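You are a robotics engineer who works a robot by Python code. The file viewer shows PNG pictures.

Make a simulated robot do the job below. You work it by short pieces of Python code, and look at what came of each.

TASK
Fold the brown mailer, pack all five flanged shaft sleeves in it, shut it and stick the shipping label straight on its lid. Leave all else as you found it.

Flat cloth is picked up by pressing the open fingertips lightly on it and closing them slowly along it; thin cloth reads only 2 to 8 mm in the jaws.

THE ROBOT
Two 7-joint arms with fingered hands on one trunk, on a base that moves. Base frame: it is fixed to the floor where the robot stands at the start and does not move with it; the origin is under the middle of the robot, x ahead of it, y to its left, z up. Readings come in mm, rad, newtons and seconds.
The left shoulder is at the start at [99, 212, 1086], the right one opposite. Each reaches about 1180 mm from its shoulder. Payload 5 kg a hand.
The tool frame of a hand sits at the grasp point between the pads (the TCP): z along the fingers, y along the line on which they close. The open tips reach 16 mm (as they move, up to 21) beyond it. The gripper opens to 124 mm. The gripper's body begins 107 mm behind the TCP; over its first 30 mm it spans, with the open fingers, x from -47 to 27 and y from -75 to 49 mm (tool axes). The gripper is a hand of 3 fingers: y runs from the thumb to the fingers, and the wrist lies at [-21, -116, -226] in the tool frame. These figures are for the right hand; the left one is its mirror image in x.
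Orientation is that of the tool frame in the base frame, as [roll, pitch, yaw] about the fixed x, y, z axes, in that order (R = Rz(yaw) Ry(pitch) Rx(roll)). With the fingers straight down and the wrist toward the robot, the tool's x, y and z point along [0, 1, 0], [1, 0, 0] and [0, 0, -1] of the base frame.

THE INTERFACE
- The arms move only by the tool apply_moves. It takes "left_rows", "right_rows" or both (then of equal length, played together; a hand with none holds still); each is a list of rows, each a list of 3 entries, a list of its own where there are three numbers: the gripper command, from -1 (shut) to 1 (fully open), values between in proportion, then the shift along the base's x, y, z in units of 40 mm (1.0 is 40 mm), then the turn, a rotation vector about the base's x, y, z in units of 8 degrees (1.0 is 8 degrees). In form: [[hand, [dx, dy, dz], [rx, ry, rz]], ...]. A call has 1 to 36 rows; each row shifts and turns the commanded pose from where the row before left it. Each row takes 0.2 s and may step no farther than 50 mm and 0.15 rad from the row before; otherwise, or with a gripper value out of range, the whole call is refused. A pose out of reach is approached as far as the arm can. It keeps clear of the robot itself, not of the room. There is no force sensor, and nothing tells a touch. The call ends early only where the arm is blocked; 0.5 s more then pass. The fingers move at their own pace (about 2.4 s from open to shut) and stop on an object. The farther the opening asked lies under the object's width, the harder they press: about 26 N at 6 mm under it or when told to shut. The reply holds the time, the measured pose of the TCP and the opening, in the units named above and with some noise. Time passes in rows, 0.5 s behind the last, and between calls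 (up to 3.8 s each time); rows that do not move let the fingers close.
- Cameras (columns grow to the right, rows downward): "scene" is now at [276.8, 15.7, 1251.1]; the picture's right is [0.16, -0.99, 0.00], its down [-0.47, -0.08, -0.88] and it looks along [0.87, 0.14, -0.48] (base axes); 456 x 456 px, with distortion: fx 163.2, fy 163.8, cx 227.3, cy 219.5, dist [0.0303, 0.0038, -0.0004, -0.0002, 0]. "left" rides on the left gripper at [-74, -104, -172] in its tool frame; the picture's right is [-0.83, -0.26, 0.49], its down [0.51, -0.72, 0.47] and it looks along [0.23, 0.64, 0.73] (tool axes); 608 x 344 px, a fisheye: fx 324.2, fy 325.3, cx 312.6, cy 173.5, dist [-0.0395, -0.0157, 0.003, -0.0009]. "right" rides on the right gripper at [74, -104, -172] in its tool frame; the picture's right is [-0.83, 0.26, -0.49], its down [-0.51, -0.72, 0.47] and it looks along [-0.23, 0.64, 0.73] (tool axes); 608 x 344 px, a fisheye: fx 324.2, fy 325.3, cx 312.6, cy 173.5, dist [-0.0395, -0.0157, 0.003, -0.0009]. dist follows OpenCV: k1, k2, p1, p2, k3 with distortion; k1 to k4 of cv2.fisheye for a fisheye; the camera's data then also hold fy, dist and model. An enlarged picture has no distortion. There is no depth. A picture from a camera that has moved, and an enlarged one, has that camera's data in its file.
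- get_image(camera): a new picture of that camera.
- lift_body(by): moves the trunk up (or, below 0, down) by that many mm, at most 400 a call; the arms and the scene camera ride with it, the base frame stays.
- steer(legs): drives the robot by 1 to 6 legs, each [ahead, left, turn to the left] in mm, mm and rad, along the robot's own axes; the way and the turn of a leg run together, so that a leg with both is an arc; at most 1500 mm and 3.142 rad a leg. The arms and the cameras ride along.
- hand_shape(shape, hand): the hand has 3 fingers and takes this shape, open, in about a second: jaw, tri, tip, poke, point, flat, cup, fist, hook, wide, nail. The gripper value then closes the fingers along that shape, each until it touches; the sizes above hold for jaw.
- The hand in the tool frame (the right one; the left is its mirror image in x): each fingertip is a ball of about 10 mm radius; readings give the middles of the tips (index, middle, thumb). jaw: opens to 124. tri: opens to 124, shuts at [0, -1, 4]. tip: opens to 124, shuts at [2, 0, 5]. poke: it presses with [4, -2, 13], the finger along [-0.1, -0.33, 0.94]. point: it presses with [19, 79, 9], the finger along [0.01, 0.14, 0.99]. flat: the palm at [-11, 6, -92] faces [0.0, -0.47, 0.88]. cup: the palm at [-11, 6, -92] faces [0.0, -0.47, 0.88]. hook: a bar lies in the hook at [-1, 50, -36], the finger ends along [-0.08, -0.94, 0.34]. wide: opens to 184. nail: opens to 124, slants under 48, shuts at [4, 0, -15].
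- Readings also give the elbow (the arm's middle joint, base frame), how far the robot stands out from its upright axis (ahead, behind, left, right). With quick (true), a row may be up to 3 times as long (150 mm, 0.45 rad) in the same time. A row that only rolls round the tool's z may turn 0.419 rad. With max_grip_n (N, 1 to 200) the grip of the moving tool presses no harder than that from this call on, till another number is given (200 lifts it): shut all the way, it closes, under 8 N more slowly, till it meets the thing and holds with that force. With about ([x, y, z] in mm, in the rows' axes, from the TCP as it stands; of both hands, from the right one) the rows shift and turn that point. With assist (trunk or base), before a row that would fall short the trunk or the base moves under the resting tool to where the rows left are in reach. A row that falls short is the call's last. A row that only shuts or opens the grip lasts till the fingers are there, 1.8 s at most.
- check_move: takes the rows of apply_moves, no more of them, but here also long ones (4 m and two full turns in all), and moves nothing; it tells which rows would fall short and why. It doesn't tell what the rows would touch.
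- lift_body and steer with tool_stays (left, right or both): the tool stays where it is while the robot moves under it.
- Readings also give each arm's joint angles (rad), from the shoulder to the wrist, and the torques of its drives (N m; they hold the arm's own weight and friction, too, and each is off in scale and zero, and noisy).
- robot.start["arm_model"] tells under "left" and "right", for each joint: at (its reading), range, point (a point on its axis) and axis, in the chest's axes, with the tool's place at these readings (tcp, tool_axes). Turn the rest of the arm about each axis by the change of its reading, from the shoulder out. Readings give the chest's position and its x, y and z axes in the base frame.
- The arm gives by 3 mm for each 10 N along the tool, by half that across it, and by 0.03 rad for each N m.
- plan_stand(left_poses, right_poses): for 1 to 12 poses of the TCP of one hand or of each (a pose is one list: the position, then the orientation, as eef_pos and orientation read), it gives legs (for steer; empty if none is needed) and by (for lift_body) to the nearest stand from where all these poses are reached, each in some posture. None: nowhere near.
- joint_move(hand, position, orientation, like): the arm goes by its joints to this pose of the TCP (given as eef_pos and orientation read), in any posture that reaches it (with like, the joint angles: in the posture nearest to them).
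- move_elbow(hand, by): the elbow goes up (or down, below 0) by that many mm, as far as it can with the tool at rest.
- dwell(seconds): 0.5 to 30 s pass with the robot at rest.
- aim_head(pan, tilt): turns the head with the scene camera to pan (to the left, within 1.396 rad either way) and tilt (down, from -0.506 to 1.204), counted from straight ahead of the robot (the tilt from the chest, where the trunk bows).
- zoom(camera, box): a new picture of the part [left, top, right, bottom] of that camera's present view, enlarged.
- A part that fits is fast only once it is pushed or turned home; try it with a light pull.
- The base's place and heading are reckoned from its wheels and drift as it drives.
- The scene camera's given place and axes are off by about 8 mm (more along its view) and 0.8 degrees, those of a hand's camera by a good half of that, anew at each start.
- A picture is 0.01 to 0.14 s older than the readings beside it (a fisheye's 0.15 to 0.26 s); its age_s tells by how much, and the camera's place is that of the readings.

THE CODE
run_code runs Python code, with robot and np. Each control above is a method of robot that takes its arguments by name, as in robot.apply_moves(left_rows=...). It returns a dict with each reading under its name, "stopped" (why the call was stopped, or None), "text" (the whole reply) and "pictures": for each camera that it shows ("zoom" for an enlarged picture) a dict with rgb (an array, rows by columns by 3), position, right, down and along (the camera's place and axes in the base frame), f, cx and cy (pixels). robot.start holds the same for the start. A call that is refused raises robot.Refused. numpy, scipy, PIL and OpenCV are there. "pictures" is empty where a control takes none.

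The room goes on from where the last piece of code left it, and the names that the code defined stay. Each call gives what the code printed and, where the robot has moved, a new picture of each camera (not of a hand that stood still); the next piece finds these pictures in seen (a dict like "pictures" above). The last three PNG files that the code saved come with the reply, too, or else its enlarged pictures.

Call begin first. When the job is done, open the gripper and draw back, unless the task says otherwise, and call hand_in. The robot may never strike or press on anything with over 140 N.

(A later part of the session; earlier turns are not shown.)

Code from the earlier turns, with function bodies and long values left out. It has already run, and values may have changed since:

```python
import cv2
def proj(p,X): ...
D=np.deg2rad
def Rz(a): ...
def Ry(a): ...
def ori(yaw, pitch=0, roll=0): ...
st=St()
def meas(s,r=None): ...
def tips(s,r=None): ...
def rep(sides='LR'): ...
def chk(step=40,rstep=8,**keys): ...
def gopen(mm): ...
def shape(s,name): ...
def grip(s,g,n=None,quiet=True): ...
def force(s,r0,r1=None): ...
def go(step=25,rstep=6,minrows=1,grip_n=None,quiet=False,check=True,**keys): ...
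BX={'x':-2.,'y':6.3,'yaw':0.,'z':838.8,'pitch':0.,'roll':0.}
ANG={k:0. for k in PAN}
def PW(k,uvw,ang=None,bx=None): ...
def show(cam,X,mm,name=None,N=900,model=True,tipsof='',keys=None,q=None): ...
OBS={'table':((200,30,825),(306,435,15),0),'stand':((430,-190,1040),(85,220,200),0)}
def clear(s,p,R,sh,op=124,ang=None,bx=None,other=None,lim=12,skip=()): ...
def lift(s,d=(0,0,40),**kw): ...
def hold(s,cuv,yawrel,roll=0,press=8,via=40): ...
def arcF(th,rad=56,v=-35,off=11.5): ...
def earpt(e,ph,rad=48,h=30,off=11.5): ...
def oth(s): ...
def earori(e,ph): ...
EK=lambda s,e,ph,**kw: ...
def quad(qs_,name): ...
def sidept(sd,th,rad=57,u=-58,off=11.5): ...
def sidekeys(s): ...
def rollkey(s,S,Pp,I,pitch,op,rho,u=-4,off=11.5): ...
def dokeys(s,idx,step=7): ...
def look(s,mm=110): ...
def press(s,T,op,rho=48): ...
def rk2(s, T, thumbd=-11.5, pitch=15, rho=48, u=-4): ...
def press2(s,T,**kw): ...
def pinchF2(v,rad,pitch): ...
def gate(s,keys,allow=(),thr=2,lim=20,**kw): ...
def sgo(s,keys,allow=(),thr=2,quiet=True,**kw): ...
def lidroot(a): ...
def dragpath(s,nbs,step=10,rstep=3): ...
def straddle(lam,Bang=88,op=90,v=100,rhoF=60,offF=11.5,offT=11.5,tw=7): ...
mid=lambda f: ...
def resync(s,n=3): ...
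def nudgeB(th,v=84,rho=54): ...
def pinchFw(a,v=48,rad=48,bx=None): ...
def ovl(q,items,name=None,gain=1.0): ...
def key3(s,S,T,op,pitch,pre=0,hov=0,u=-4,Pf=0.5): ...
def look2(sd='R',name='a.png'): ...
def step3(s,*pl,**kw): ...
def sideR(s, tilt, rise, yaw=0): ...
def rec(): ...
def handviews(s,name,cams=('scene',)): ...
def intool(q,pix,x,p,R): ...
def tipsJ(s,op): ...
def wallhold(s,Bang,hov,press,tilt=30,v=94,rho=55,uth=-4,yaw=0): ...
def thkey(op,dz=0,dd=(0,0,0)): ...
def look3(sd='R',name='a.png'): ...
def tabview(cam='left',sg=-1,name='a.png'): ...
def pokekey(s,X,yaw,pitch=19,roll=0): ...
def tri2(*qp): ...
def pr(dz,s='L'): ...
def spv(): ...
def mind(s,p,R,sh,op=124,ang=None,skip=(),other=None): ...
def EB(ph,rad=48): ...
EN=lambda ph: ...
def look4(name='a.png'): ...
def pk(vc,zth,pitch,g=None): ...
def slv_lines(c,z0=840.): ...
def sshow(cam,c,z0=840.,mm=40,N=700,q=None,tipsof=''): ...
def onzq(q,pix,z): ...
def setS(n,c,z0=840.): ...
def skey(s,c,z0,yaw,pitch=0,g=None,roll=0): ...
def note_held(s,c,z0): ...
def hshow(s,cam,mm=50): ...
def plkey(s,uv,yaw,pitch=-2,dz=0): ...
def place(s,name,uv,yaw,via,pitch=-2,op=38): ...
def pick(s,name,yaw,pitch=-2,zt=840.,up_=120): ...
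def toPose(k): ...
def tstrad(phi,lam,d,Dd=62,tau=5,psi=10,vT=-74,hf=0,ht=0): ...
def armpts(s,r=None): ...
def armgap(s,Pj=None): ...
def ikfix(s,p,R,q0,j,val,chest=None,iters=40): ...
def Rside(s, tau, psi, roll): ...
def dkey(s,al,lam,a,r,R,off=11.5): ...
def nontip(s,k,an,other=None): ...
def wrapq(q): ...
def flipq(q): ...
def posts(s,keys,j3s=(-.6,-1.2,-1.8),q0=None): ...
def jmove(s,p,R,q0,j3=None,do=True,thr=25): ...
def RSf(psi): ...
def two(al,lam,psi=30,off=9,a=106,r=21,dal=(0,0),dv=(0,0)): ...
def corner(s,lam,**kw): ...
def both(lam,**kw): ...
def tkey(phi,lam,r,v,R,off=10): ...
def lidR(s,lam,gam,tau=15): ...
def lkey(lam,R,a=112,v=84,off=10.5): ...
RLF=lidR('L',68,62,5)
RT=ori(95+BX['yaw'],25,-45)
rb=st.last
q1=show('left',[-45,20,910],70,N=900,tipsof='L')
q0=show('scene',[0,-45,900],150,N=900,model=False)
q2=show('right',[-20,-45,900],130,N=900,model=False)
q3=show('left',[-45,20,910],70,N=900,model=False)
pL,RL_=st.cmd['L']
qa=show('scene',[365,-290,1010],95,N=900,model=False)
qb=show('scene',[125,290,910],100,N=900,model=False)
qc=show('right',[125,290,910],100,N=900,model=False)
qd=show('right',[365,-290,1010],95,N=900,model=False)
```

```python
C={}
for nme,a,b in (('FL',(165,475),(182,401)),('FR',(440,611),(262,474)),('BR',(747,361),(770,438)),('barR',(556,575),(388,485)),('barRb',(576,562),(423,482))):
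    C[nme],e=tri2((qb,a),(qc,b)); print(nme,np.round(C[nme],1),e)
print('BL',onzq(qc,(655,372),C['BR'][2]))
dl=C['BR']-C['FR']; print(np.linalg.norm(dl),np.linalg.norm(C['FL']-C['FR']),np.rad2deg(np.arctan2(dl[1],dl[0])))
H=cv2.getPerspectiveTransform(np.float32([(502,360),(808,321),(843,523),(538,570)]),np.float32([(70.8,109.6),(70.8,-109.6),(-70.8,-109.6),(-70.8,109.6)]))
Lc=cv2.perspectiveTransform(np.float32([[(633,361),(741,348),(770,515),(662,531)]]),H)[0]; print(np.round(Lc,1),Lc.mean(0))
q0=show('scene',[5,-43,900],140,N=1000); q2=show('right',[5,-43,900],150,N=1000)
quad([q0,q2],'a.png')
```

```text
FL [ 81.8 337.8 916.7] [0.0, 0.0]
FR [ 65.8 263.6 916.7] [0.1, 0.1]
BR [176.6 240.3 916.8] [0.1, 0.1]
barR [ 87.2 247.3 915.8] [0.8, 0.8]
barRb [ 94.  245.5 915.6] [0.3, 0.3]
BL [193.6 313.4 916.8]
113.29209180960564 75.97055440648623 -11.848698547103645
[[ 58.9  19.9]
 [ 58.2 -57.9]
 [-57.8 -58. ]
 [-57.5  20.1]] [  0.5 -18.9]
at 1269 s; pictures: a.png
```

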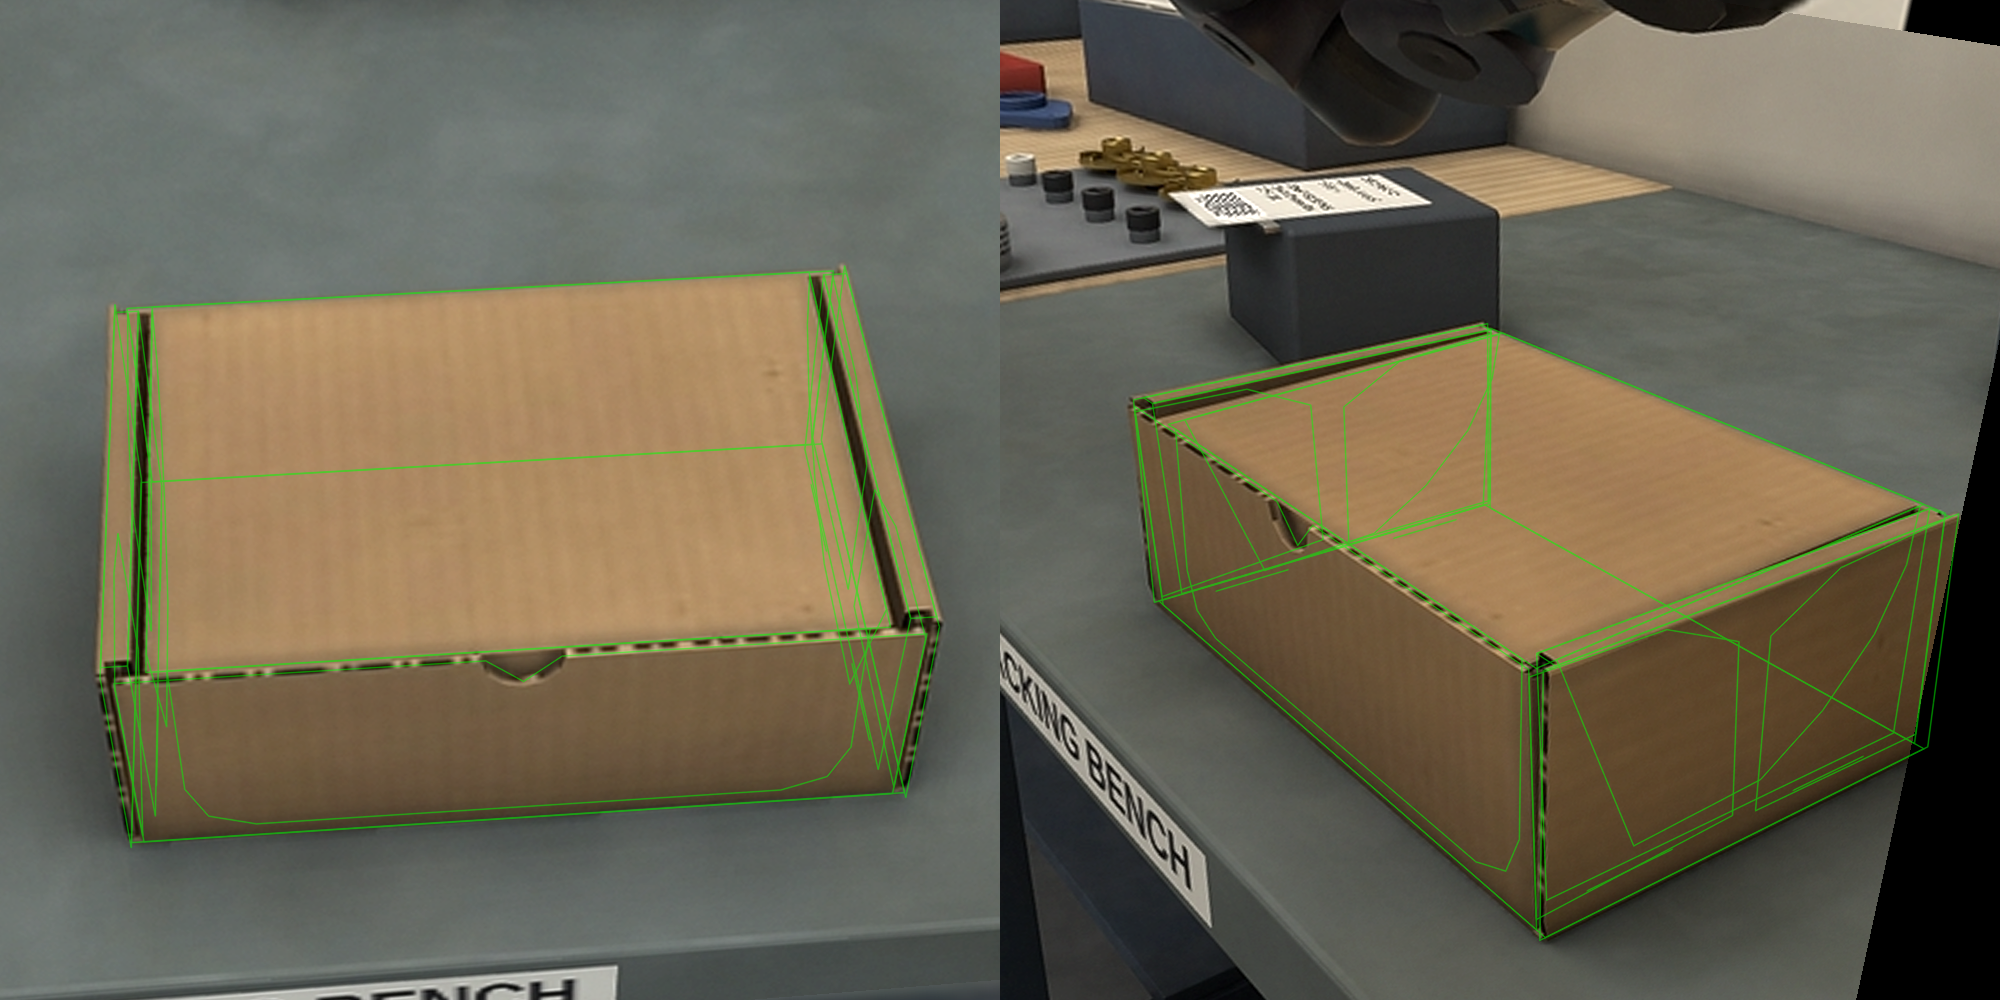

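```python
LY=-12.0; LF=(C['FL']+C['FR'])/2; eu=Rz(LY)@[1,0,0]; ev=Rz(LY)@[0,1,0]
OBS['label']=(tuple(LF+eu*56.7),(56.7,38,0.3),LY); OBS['disp']=(tuple((LF+eu*(31+55))[:2])+(878,),(55,59,38),LY)
OBS['table']=((200,545,825),(306,950,15),0)
for k_ in ('S1','S2','S3','S4','S5'): OBS.pop(k_,None)
def labelpinch(F,yaw,delta,depth=15.5,tilt=0):
    # F: middle of the label's front edge; tilt: label's own rear-down tilt
    R=ori(yaw,90-delta,0); e=Rz(yaw)@Ry(tilt)@[1,0,0]
    return (F+e*depth-R@[1.,-1.5,4.],R)
for de in (15,20,25,30):
    k=labelpinch(LF,LY,de); Ftar=PW('base',(-56,-19,72))+[56.7*2*(1-np.cos(D(de))),0,113*np.sin(D(de))+3]; k2=labelpinch(Ftar,BX['yaw'],de,tilt=de)
    print(de,clear('L',*k,'jaw',30,lim=40),'|',clear('L',*k,'jaw',0,lim=40,skip=('label',)),'|',clear('L',*k2,'jaw',0,lim=40))
    posts('L',[k,k2],j3s=(-.6,-1.0,-1.4),q0=[1.2,.7,-1.,2.2,-.7,-1.4,1.3])
print(st.last['left_joint angles'])
```

```text
15 table/wrist:2 disp/th2:12 label/th2:13 | table/wrist:2 disp/mi2:6 | F/th1:-2 lid/th1:4 T/th1:4
  L -0.6 [0.7 0.9 1.8| -1.7 -0.6 2.5] e923 g-2 [0.5 0.0 2.0| -1.7 -0.5 1.4] e750 g127
  L -1.0 [1.0 1.0 1.8| -1.5 -0.8 2.5] e997 g-2 [0.8 0.3 2.0| -1.4 -1.0 1.5] e796 g127
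  L -1.4 [1.3 1.1 1.8| -1.4 -1.0 2.5] e1056 g-2 [1.2 0.5 2.0| -1.2 -1.4 1.6] e886 g116
20 label/th2:12 disp/th2:14 table/wrist:18 | disp/ix2:5 table/wrist:18 | F/th1:9 lid/th1:14 T/th1:14
  L -0.6 [0.8 0.9 1.8| -1.5 -0.5 2.3] e935 g14 [0.5 -0.0 2.0| -1.4 -0.6 1.2] e751 g139
  L -1.0 [1.0 1.0 1.8| -1.4 -0.7 2.4] e1010 g14 [0.8 0.3 2.0| -1.2 -1.1 1.3] e801 g139
  L -1.4 [1.3 1.1 1.8| -1.3 -0.9 2.4] e1068 g14 [1.2 0.5 2.0| -1.1 -1.4 1.5] e899 g118
25 label/th2:11 disp/ix2:14 table/wrist:35 | disp/ix2:4 table/wrist:35 | F/th1:20 lid/th1:24 T/th1:25
  L -0.6 [0.8 0.9 1.9| -1.3 -0.4 2.1] e946 g32 [0.5 -0.0 2.1| -1.1 -0.6 0.9] e753 g152
  L -1.0 [1.0 1.1 1.9| -1.2 -0.6 2.3] e1022 g32 [0.9 0.3 2.1| -1.1 -1.1 1.2] e809 g149
  L -1.4 [1.4 1.1 1.9| -1.2 -0.8 2.4] e1079 g32 [1.3 0.5 2.1| -0.9 -1.5 1.5] e914 g120
30 label/th2:10 disp/ix2:13 | disp/ix2:4 | F/th1:31 lid/th1:34 T/th1:35
  L -0.6 [0.8 0.9 1.9| -1.0 -0.4 1.9] e957 g51 [0.6 -0.0 2.1| -1.0 -0.7 0.7] e755 g166
  L -1.0 [1.1 1.1 1.9| -1.0 -0.6 2.1] e1033 g51 [0.9 0.3 2.1| -0.9 -1.2 1.1] e819 g146
  L -1.4 [1.4 1.1 1.9| -1.0 -0.7 2.3] e1090 g51 [1.3 0.5 2.1| -0.8 -1.5 1.4] e932 g121
[1.944, 1.063, -1.351, 1.845, -0.623, 1.033, 2.37]
at 1269 s; pictures: none, as the robot has not moved
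```

```python
shape('L','jaw'); grip('L',gopen(32)); st.last=robot.dwell(seconds=.5); print(st.last['left_fingertips'],st.last['left_opening'])
DE=25
kP=labelpinch(LF,LY,DE)
jmove('L',kP[0]-eu*70+[0,0,130],kP[1],[1.5,1.2,-1.4,1.9,-1.2,-.8,2.4])
print(armgap('L'))
chk(L=[(kP[0]-eu*45+[0,0,40],kP[1]),(kP[0]-eu*40,kP[1]),kP])
```

```text
[[-8.7, 25.6, 4.6], [15.4, 26.0, 5.1], [0.0, -26.8, 3.8]] 30.1
qf [ 1.5  1.4 -1.4  2.2 -0.9 -0.8  2.2] 0.2
worst (60, np.float64(0.0), [-110.0, 129.0, 1130.0], [], (317, 'label'))
None
L jaw p [  16.   312.4 1049.9] ypr [-12.   65.1   0.1] err [0. 0. 0.] rerr [-0. -0.  0.] open 30.1 elb [-537.4  674.9 1161.9]
   q [1.51, 1.36, -1.42, 2.16, -0.93, -0.77, 2.19] tau [25.26, 13.03, 15.29, 5.81, -0.94, -0.82, 0.35]
(178, 'table')
every row is in reach
left fingertips at the last pose, as now bent (base frame): [[828.0, 290.0, 940.0], [827.0, 313.0, 941.0], [805.0, 297.0, 894.0]]
at 1277 s; pictures: scene, left
```

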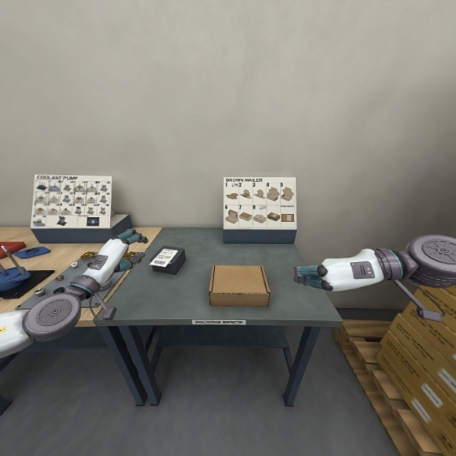

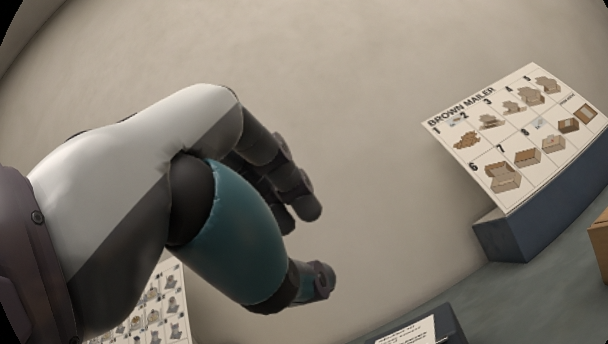

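```python
for kk in ((kP[0]-eu*50+[0,0,60],kP[1]),(kP[0]-eu*42+[0,0,25],kP[1]),(kP[0]-eu*40,kP[1])):
    sgo('L',[kk],step=12); g=armgap('L'); print(g,np.round(armpts('L')[3:6]).tolist())
    if g[0]<20: break
rep('L')
def lab_outline(F,yaw,tilt=0,L=113.5,Wd=76):
    R=Rz(yaw)@Ry(tilt); return np.array([F+R@np.array(c) for c in ((0,Wd/2,0),(0,-Wd/2,0),(L,-Wd/2,0),(L,Wd/2,0),(0,Wd/2,0))])
def showl(cam,X,mm,pts,N=900,tipsof='L',model=False):
    q=show(cam,X,mm,N=N,model=model,tipsof=tipsof); im=q['ov'].copy(); uv=proj(q,pts)
    cv2.polylines(im,[np.round(uv*8).astype('int32')],False,(255,0,255),1,cv2.LINE_AA,3); q['ov']=im; return q
lo=lab_outline(LF,LY)
qs=[showl('scene',LF+[0,0,0],110,lo),showl('left',LF,60,lo),showl('right',LF,90,lo),show('scene',[-120,350,900],250,N=900,model=False)]
quad(qs,'a.png')
```

```text
L 8 close: 
(108, 'table') [[-506.0, 662.0, 1132.0], [-395.0, 589.0, 1071.0], [-206.0, 380.0, 969.0]]
L 4 close: 
(76, 'table') [[-494.0, 653.0, 1113.0], [-385.0, 583.0, 1047.0], [-196.0, 378.0, 935.0]]
L 3 close: label/mi2:17@2
(57, 'table') [[-489.0, 648.0, 1100.0], [-382.0, 580.0, 1029.0], [-195.0, 378.0, 908.0]]
L jaw p [ 48.2 305.  918.9] ypr [-12.   65.1   0.2] err [ 1.5 -0.5 -0.9] rerr [ 0.2 -0.1  0. ] open 30.1 elb [-490.   648.6 1099.4]
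   q [1.38, 1.19, -1.49, 1.93, -1.19, -0.86, 2.37] tau [29.09, 15.48, 14.78, 7.25, -0.83, -1.06, 0.32]
at 1281 s; pictures: scene, left, a.png
```

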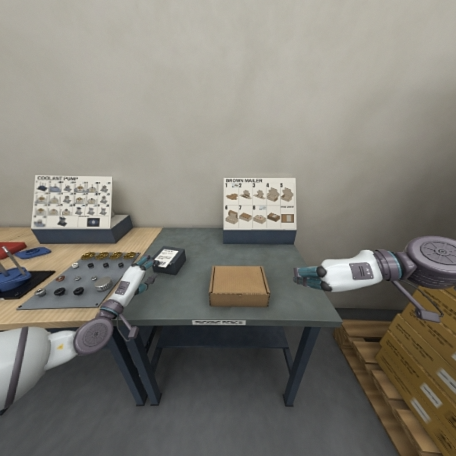

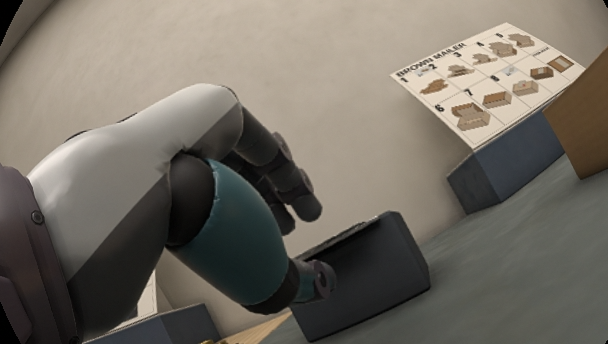

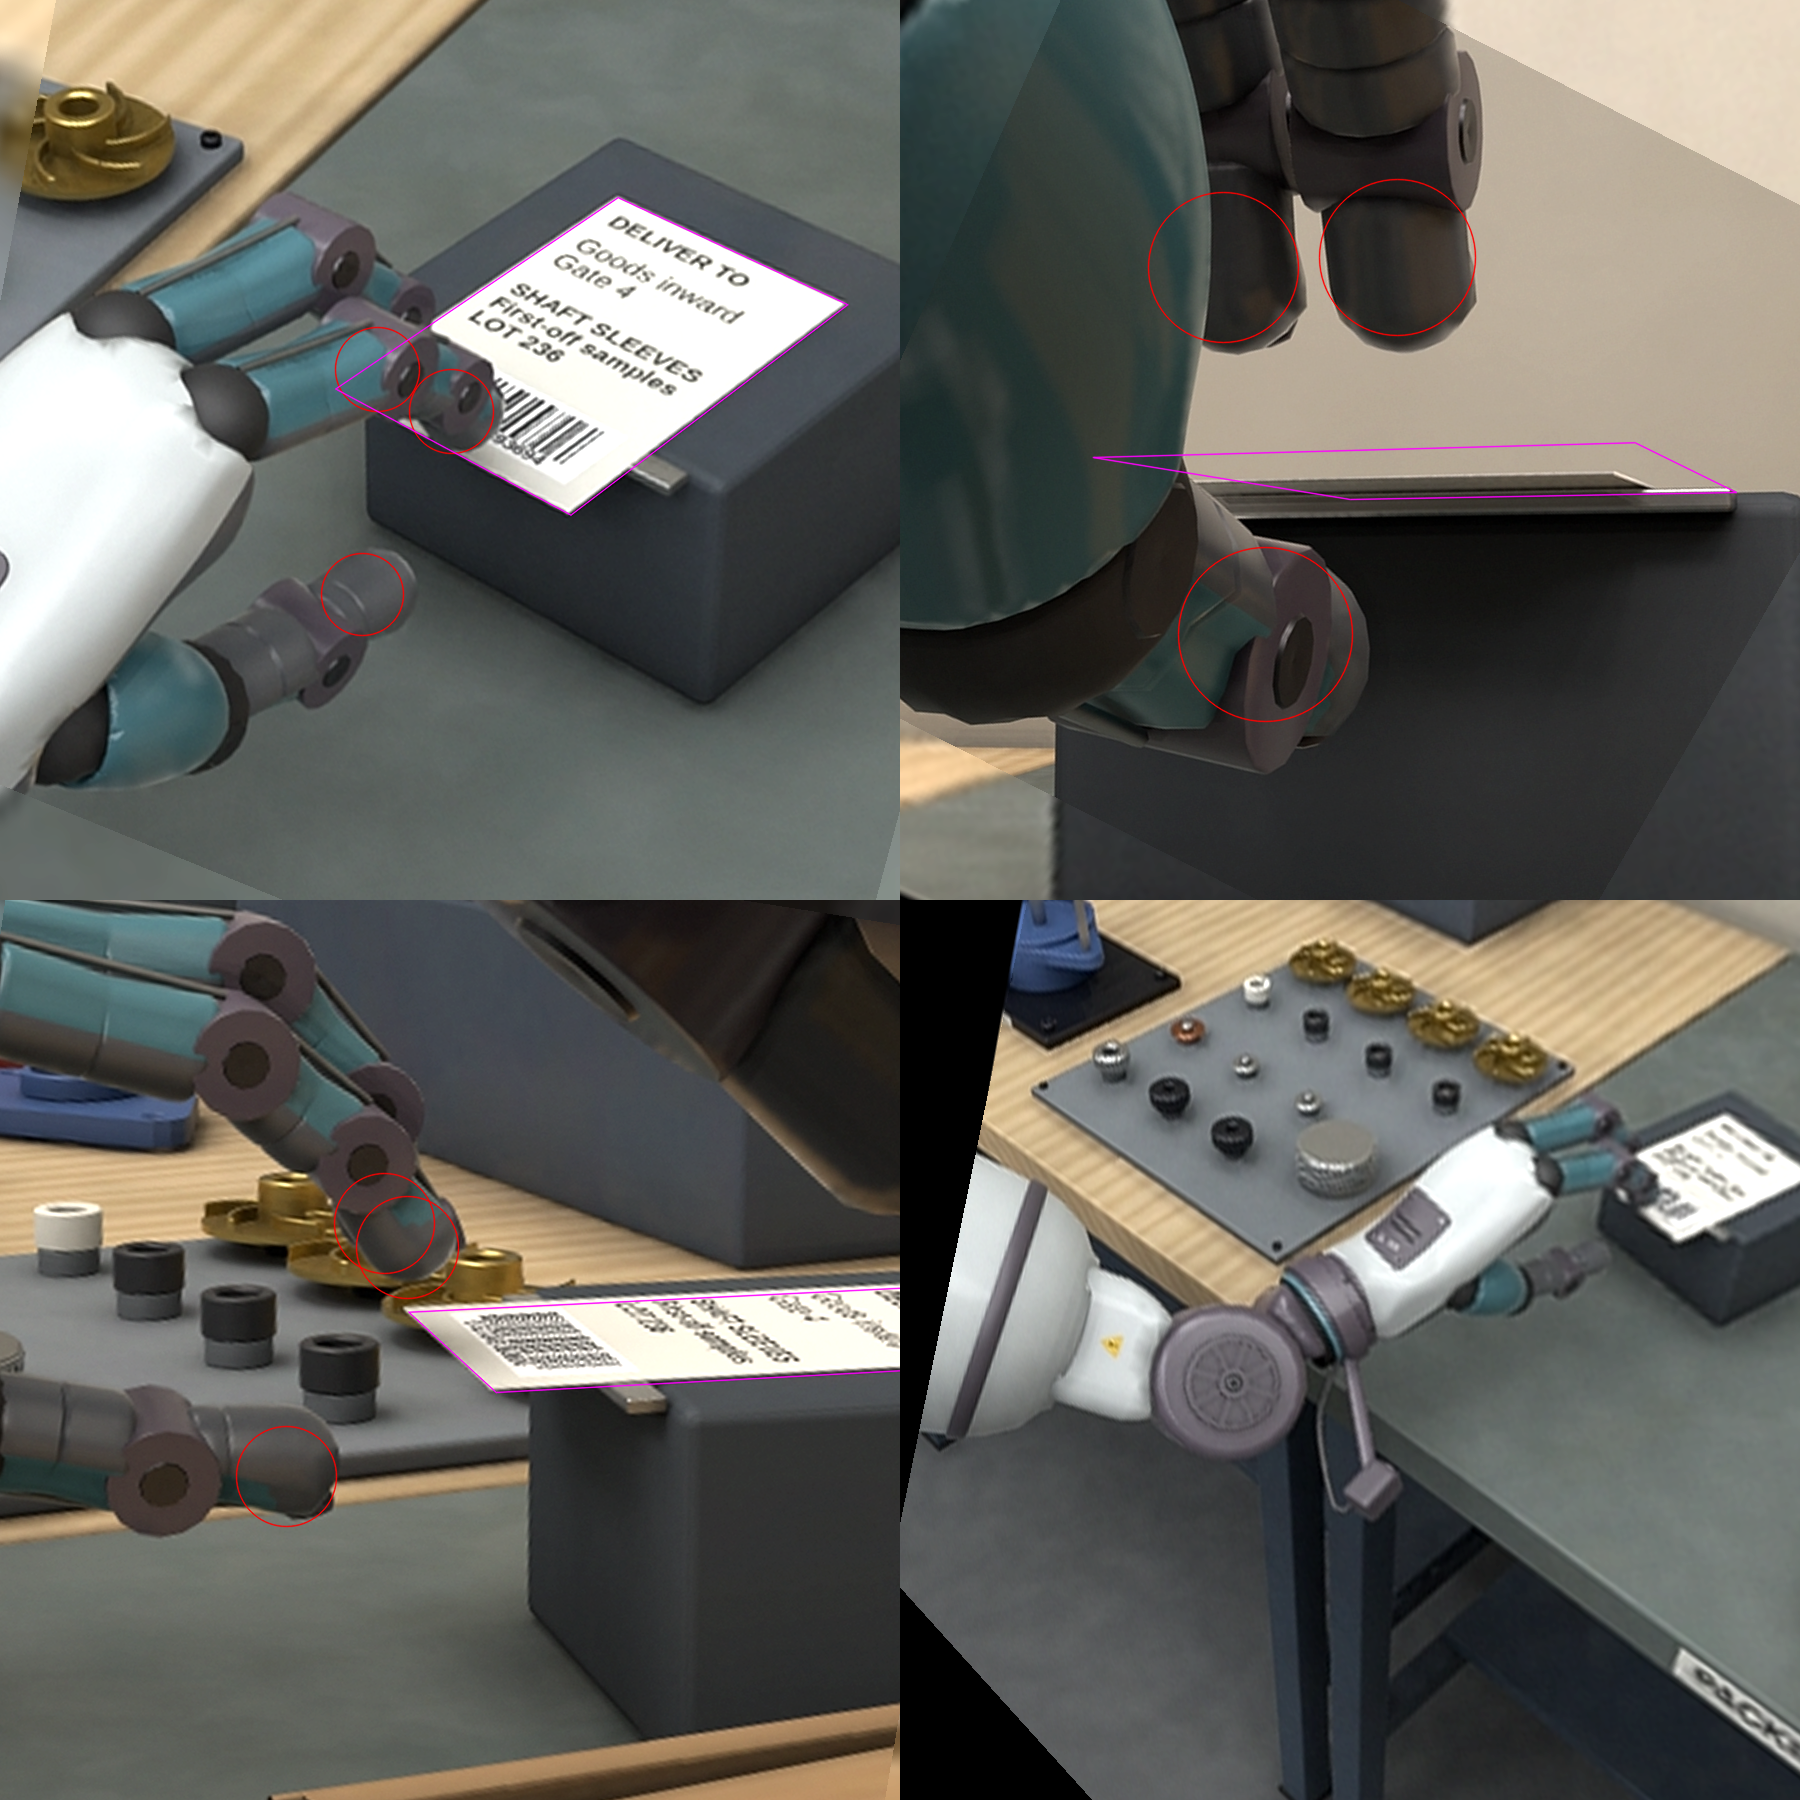

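```python
kP2=(kP[0]+[0,0,-3]+ev*1.0,kP[1])
sgo('L',[(kP2[0]-eu*25,kP[1]),kP2],step=6,quiet=False); print(armgap('L'),tips('L'))
qs=[showl('scene',LF+[0,0,0],70,lo),showl('left',LF,50,lo),showl('right',LF+eu*15,55,lo),show('scene',[-120,350,900],200,N=900,model=False)]
quad(qs,'a.png')
```

```text
L 5 close: label/ix2:11@1 disp/ix2:12@4
L jaw p [ 89.1 296.8 916.2] ypr [-11.9  65.    0.2] err [ 3.1 -1.3 -0.6] rerr [0.2 0.  0.1] open 30.1 elb [-463.6  630.1 1091.2]
   q [1.42, 1.12, -1.49, 1.84, -1.18, -0.83, 2.39] tau [30.94, 14.59, 15.12, 7.05, -0.76, -1.1, 0.35]
(26, 'table') [[102.  285.1 937.4]
 [107.6 308.6 937.6]
 [ 81.4 298.5 890.3]]
at 1283 s; pictures: scene, left, a.png
```

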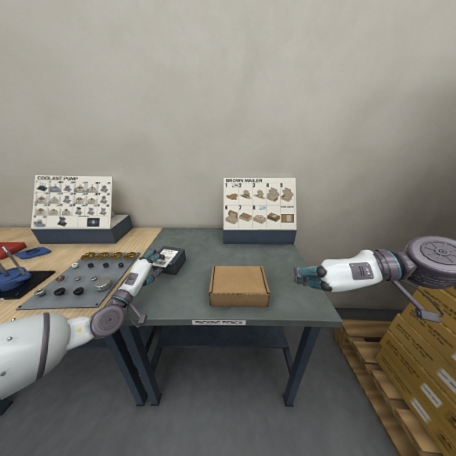

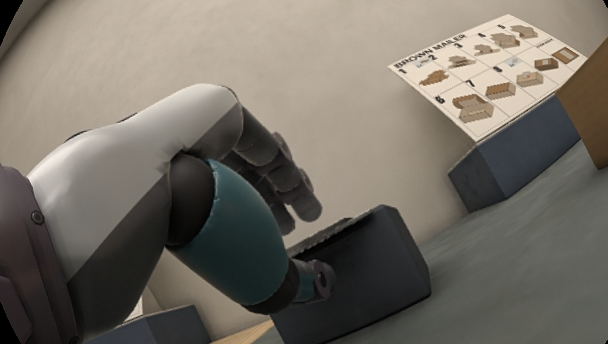

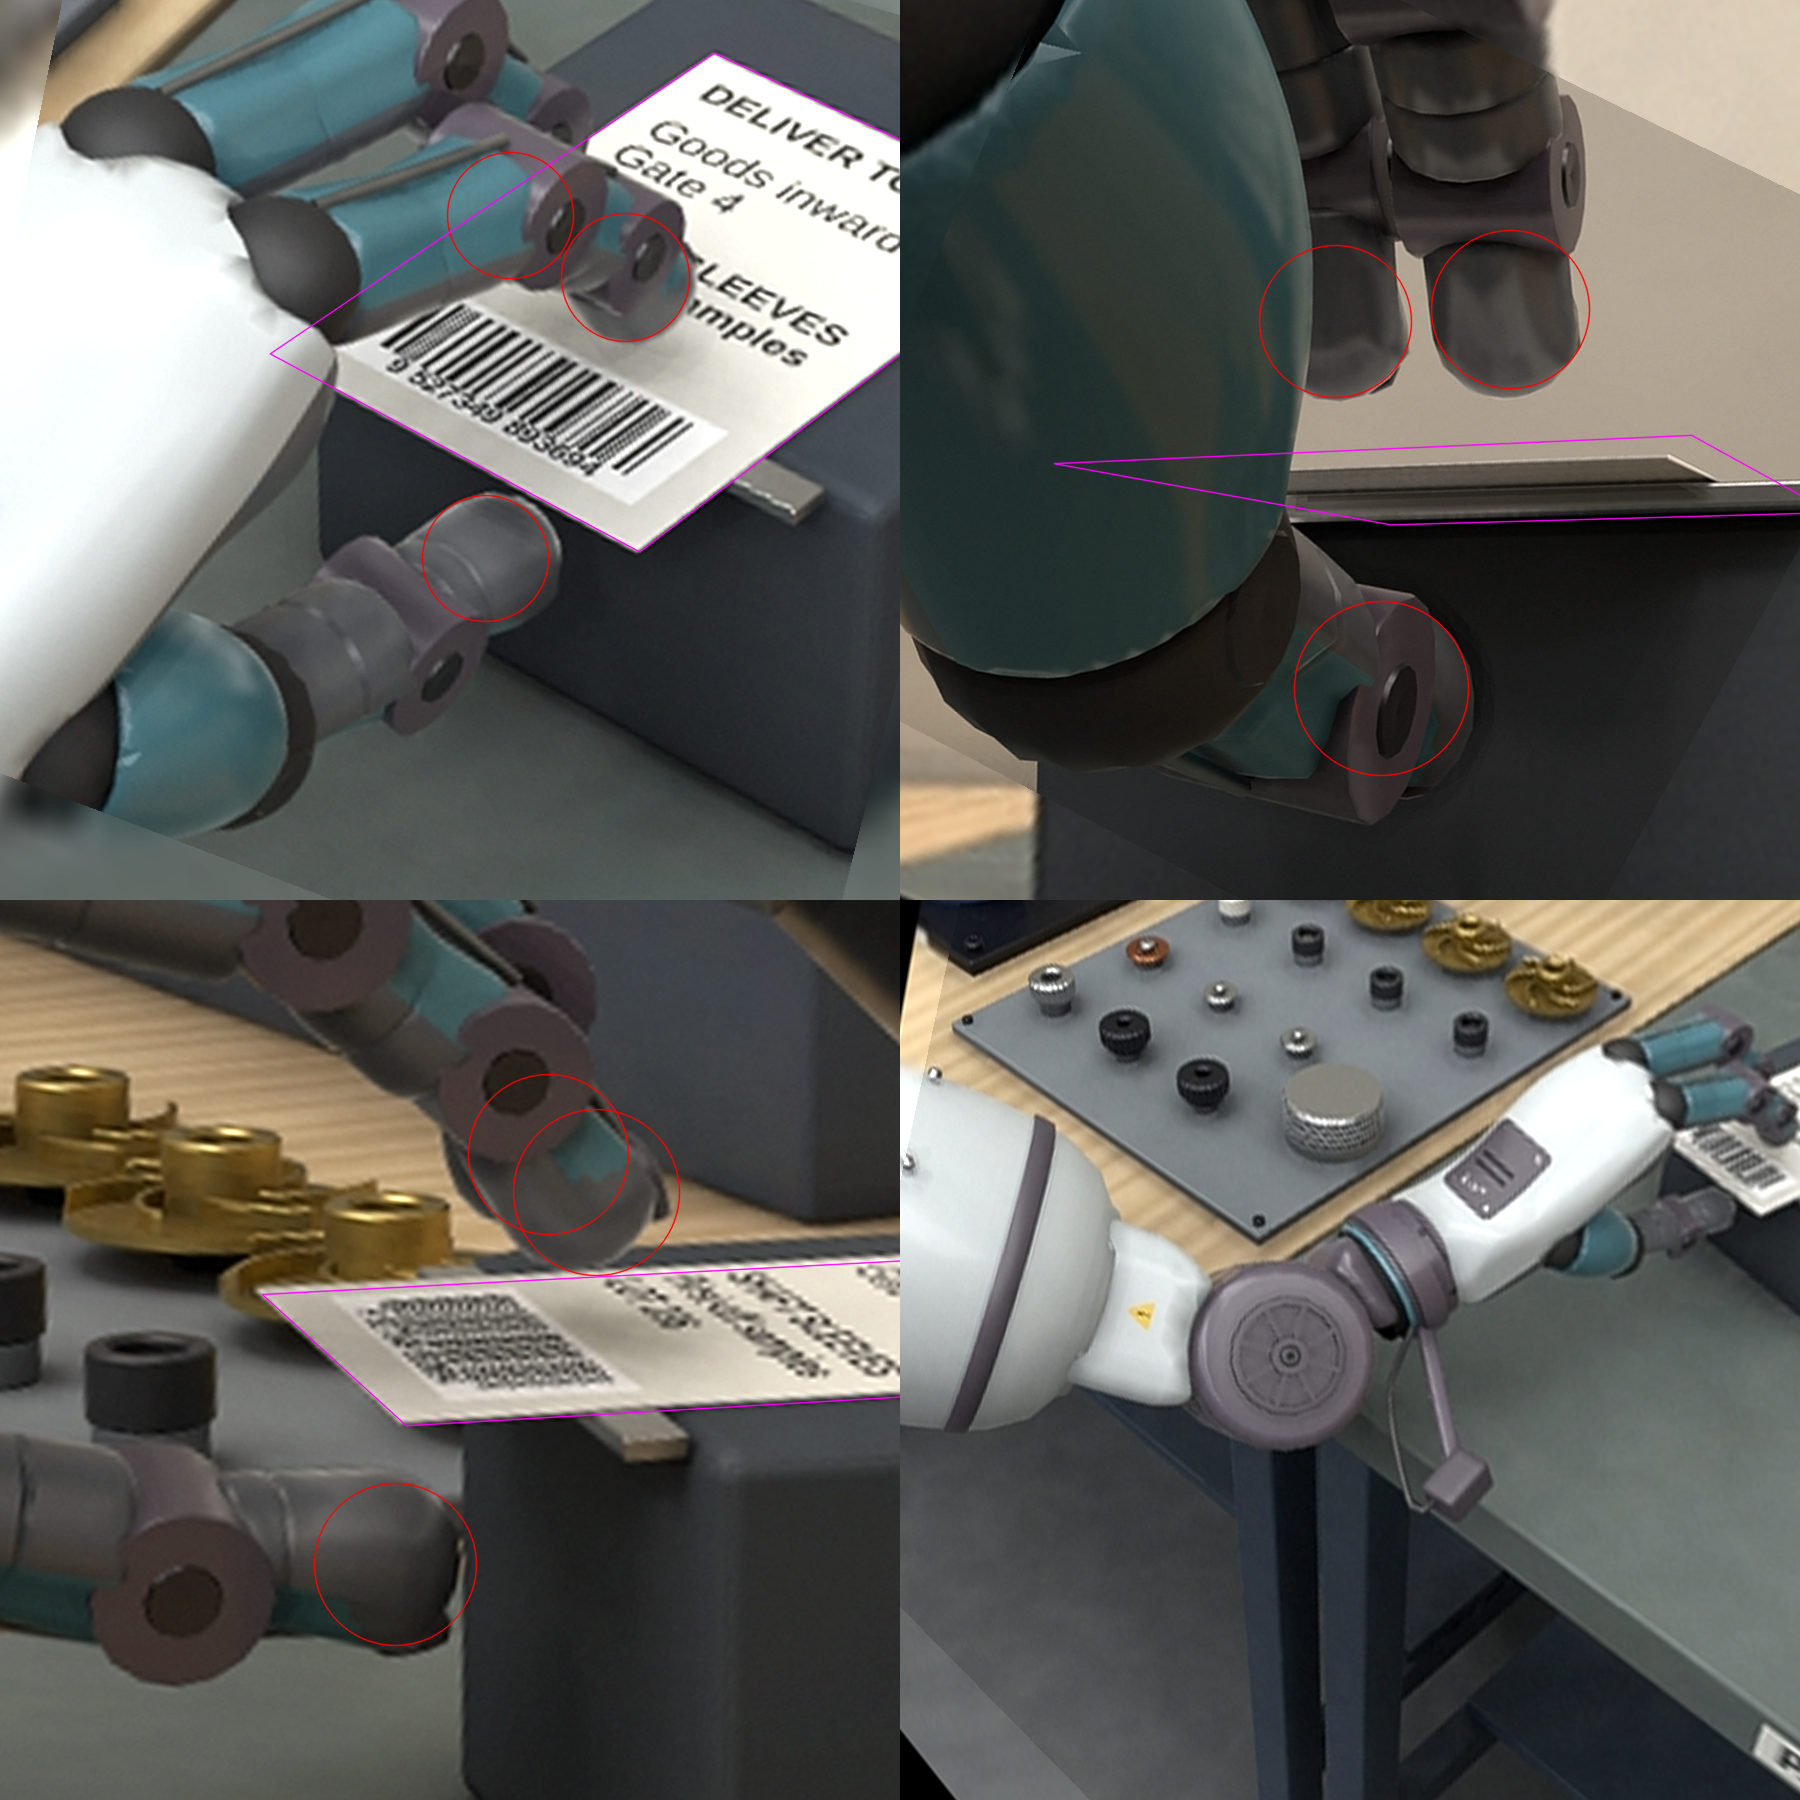

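```python
grip('L',gopen(10),12); print(tips('L'),st.last['left_opening'])
grip('L',-1,12); st.last=robot.dwell(seconds=.5); print(tips('L'),st.last['left_opening'],st.last['left_fingertips'])
qs=[showl('scene',LF+eu*40,90,lo),showl('left',LF,50,lo),showl('right',LF+eu*45,80,lo),showl('right',LF+eu*15,40,lo,tipsof='')]
quad(qs,'a.png')
```

```text
[[ 95.9 287.  924.9]
 [101.6 309.7 927.5]
 [ 85.5 297.3 903.6]] 11.2
[[ 92.8 288.1 922.3]
 [ 98.9 311.1 923.6]
 [ 85.8 297.2 906.6]] 1.6 [[-7.8, 8.8, 4.5], [16.0, 10.4, 5.0], [-0.4, -9.1, 3.1]]
at 1286 s; pictures: scene, left, a.png
```

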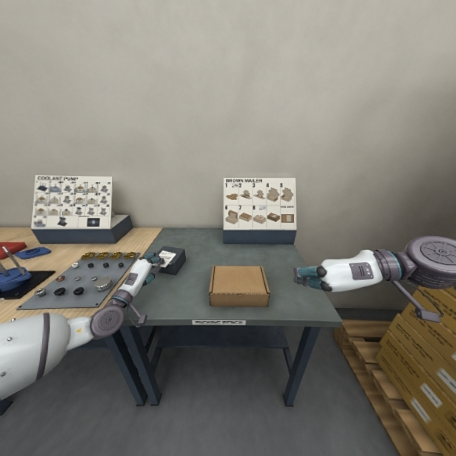

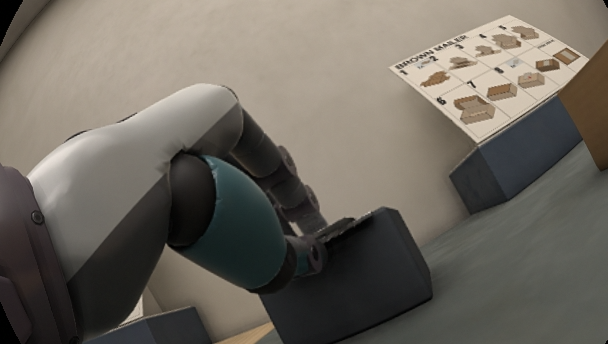

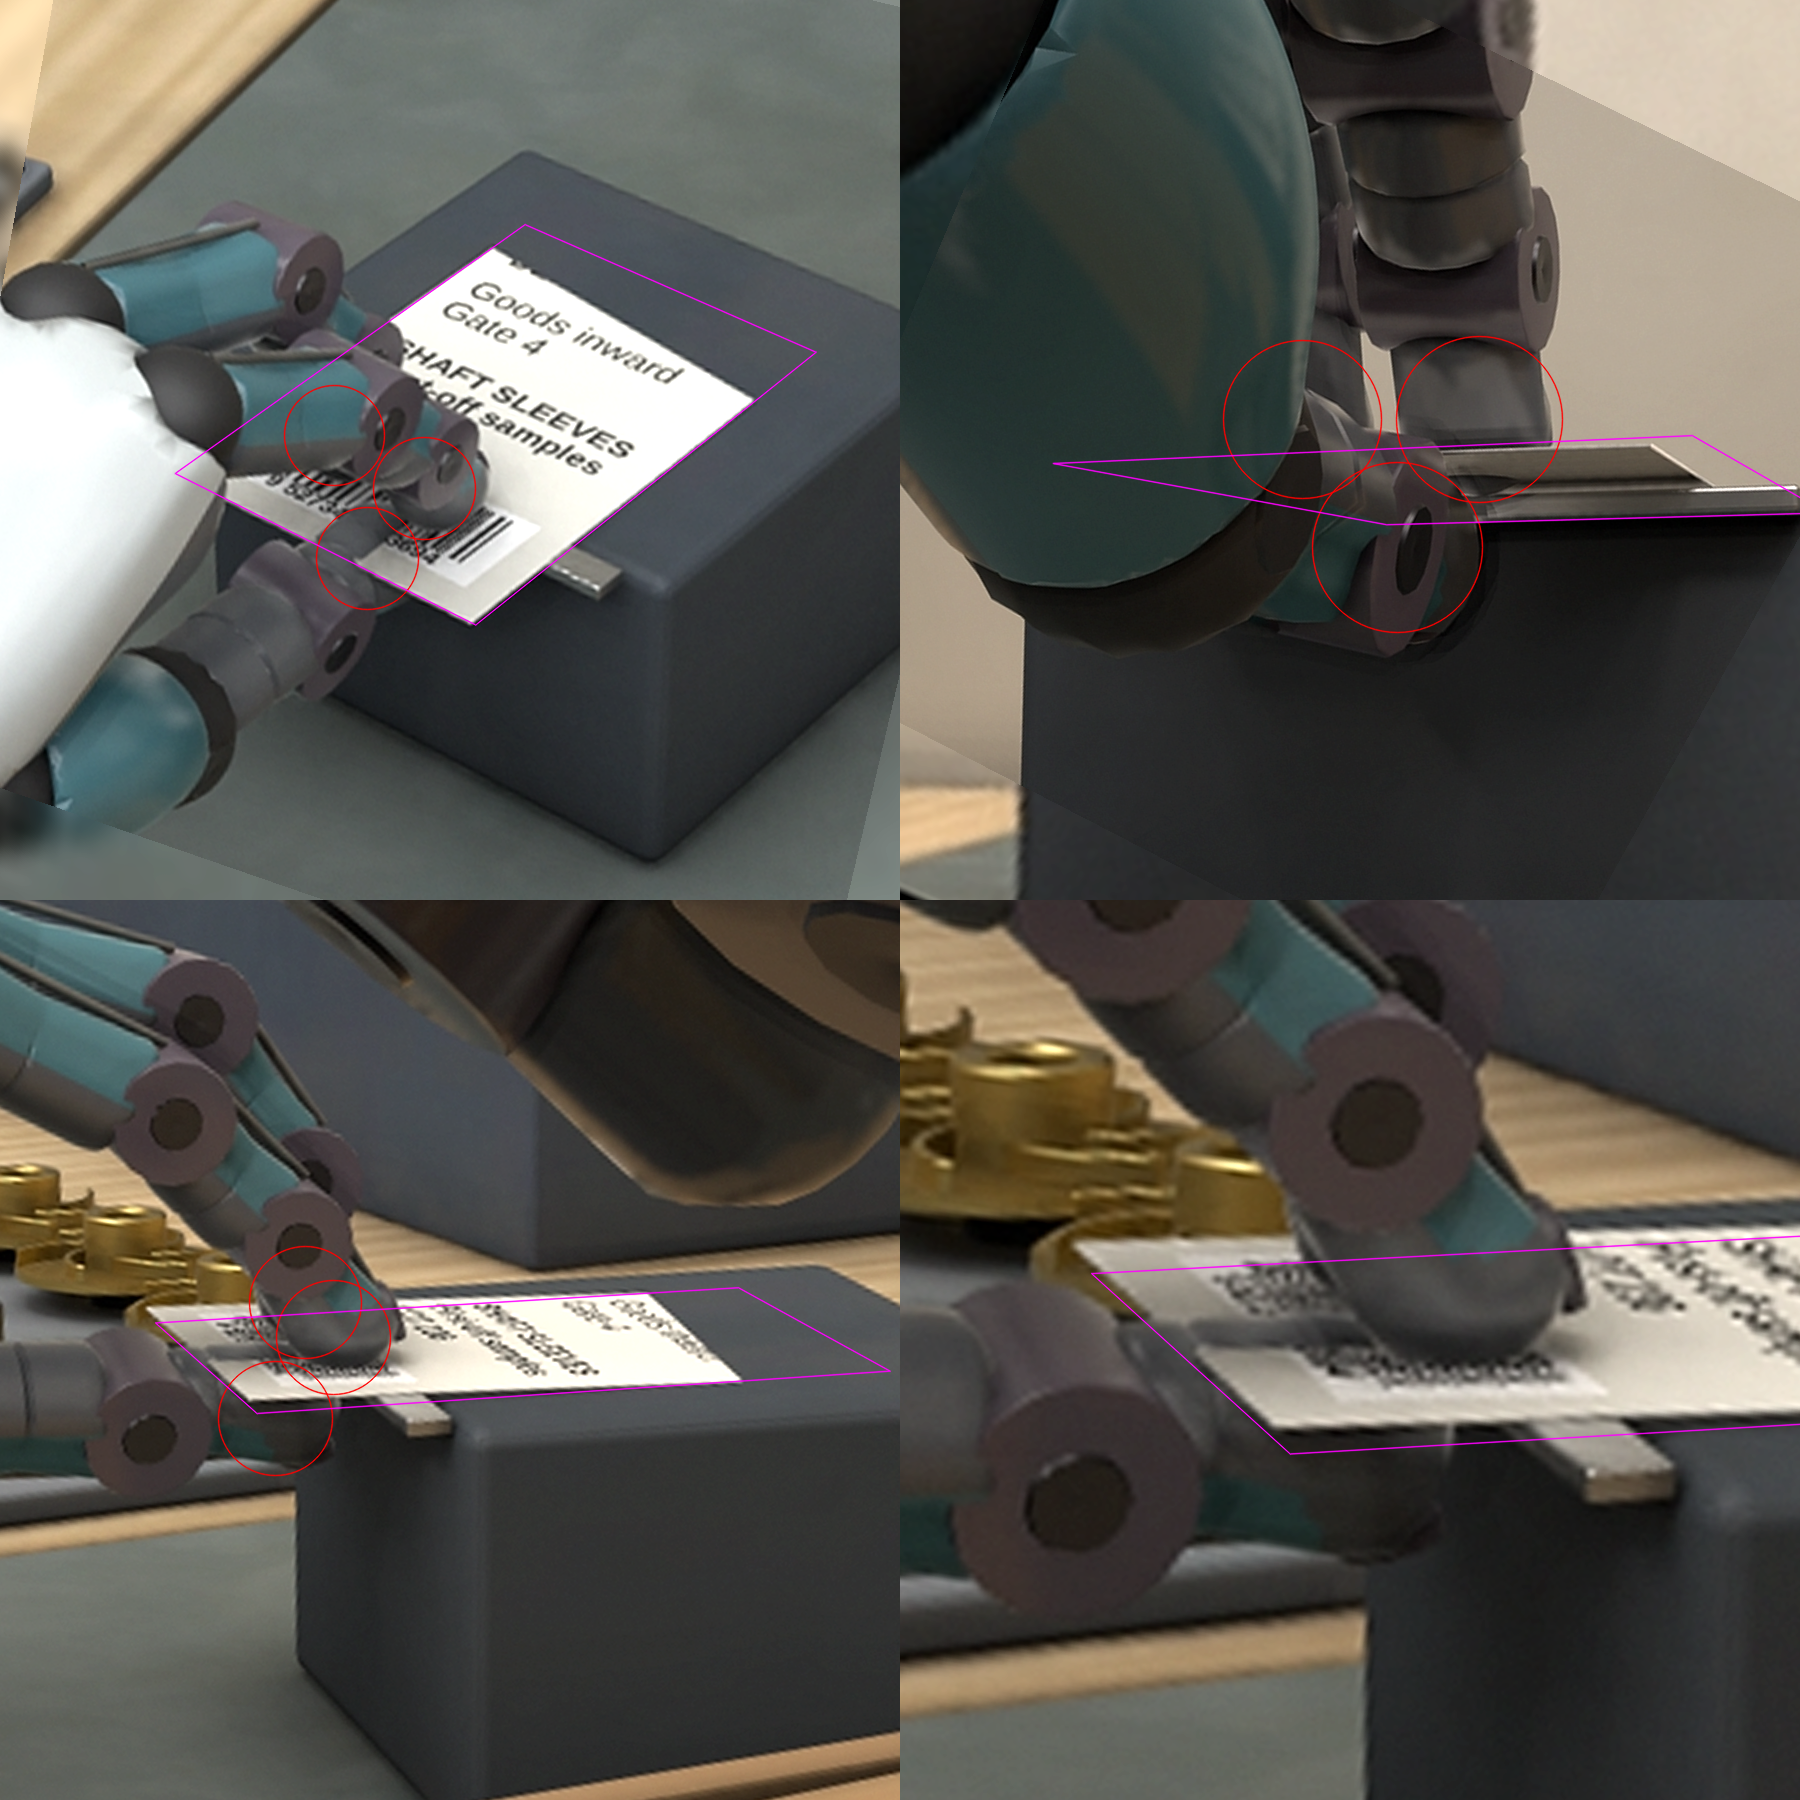

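```python
p0,R0_=st.cmd['L']; rb=st.last
def arc(dz): return p0+[0,0,dz]+eu*(98-np.sqrt(98**2-dz**2))
go(L=[(arc(10),R0_),(arc(20),R0_)],step=3); print(force('L',rb),st.last['left_opening'],st.last['left_fingertips'])
qs=[showl('scene',LF+eu*40,90,lo),showl('left',LF+[0,0,10],60,lo),showl('right',LF+eu*45,80,lo),showl('right',LF+eu*15+[0,0,20],40,lo,tipsof='')]
quad(qs,'a.png')
```

```text
L jaw p [ 91.3 297.7 937.2] ypr [-11.9  65.1   0.2] err [3.3 0.  0.4] rerr [ 0.2 -0.1  0.1] open 1.2 elb [-463.5  640.1 1100.2]
   q [1.46, 1.14, -1.5, 1.87, -1.13, -0.81, 2.36] tau [30.61, 14.1, 16.1, 6.54, -0.74, -0.89, 0.32]
[1.2 0.1 1.9] 1.2 [[-8.3, 8.4, 4.3], [16.2, 8.6, 3.7], [-0.4, -9.1, 3.1]]
at 1288 s; pictures: scene, left, a.png
```

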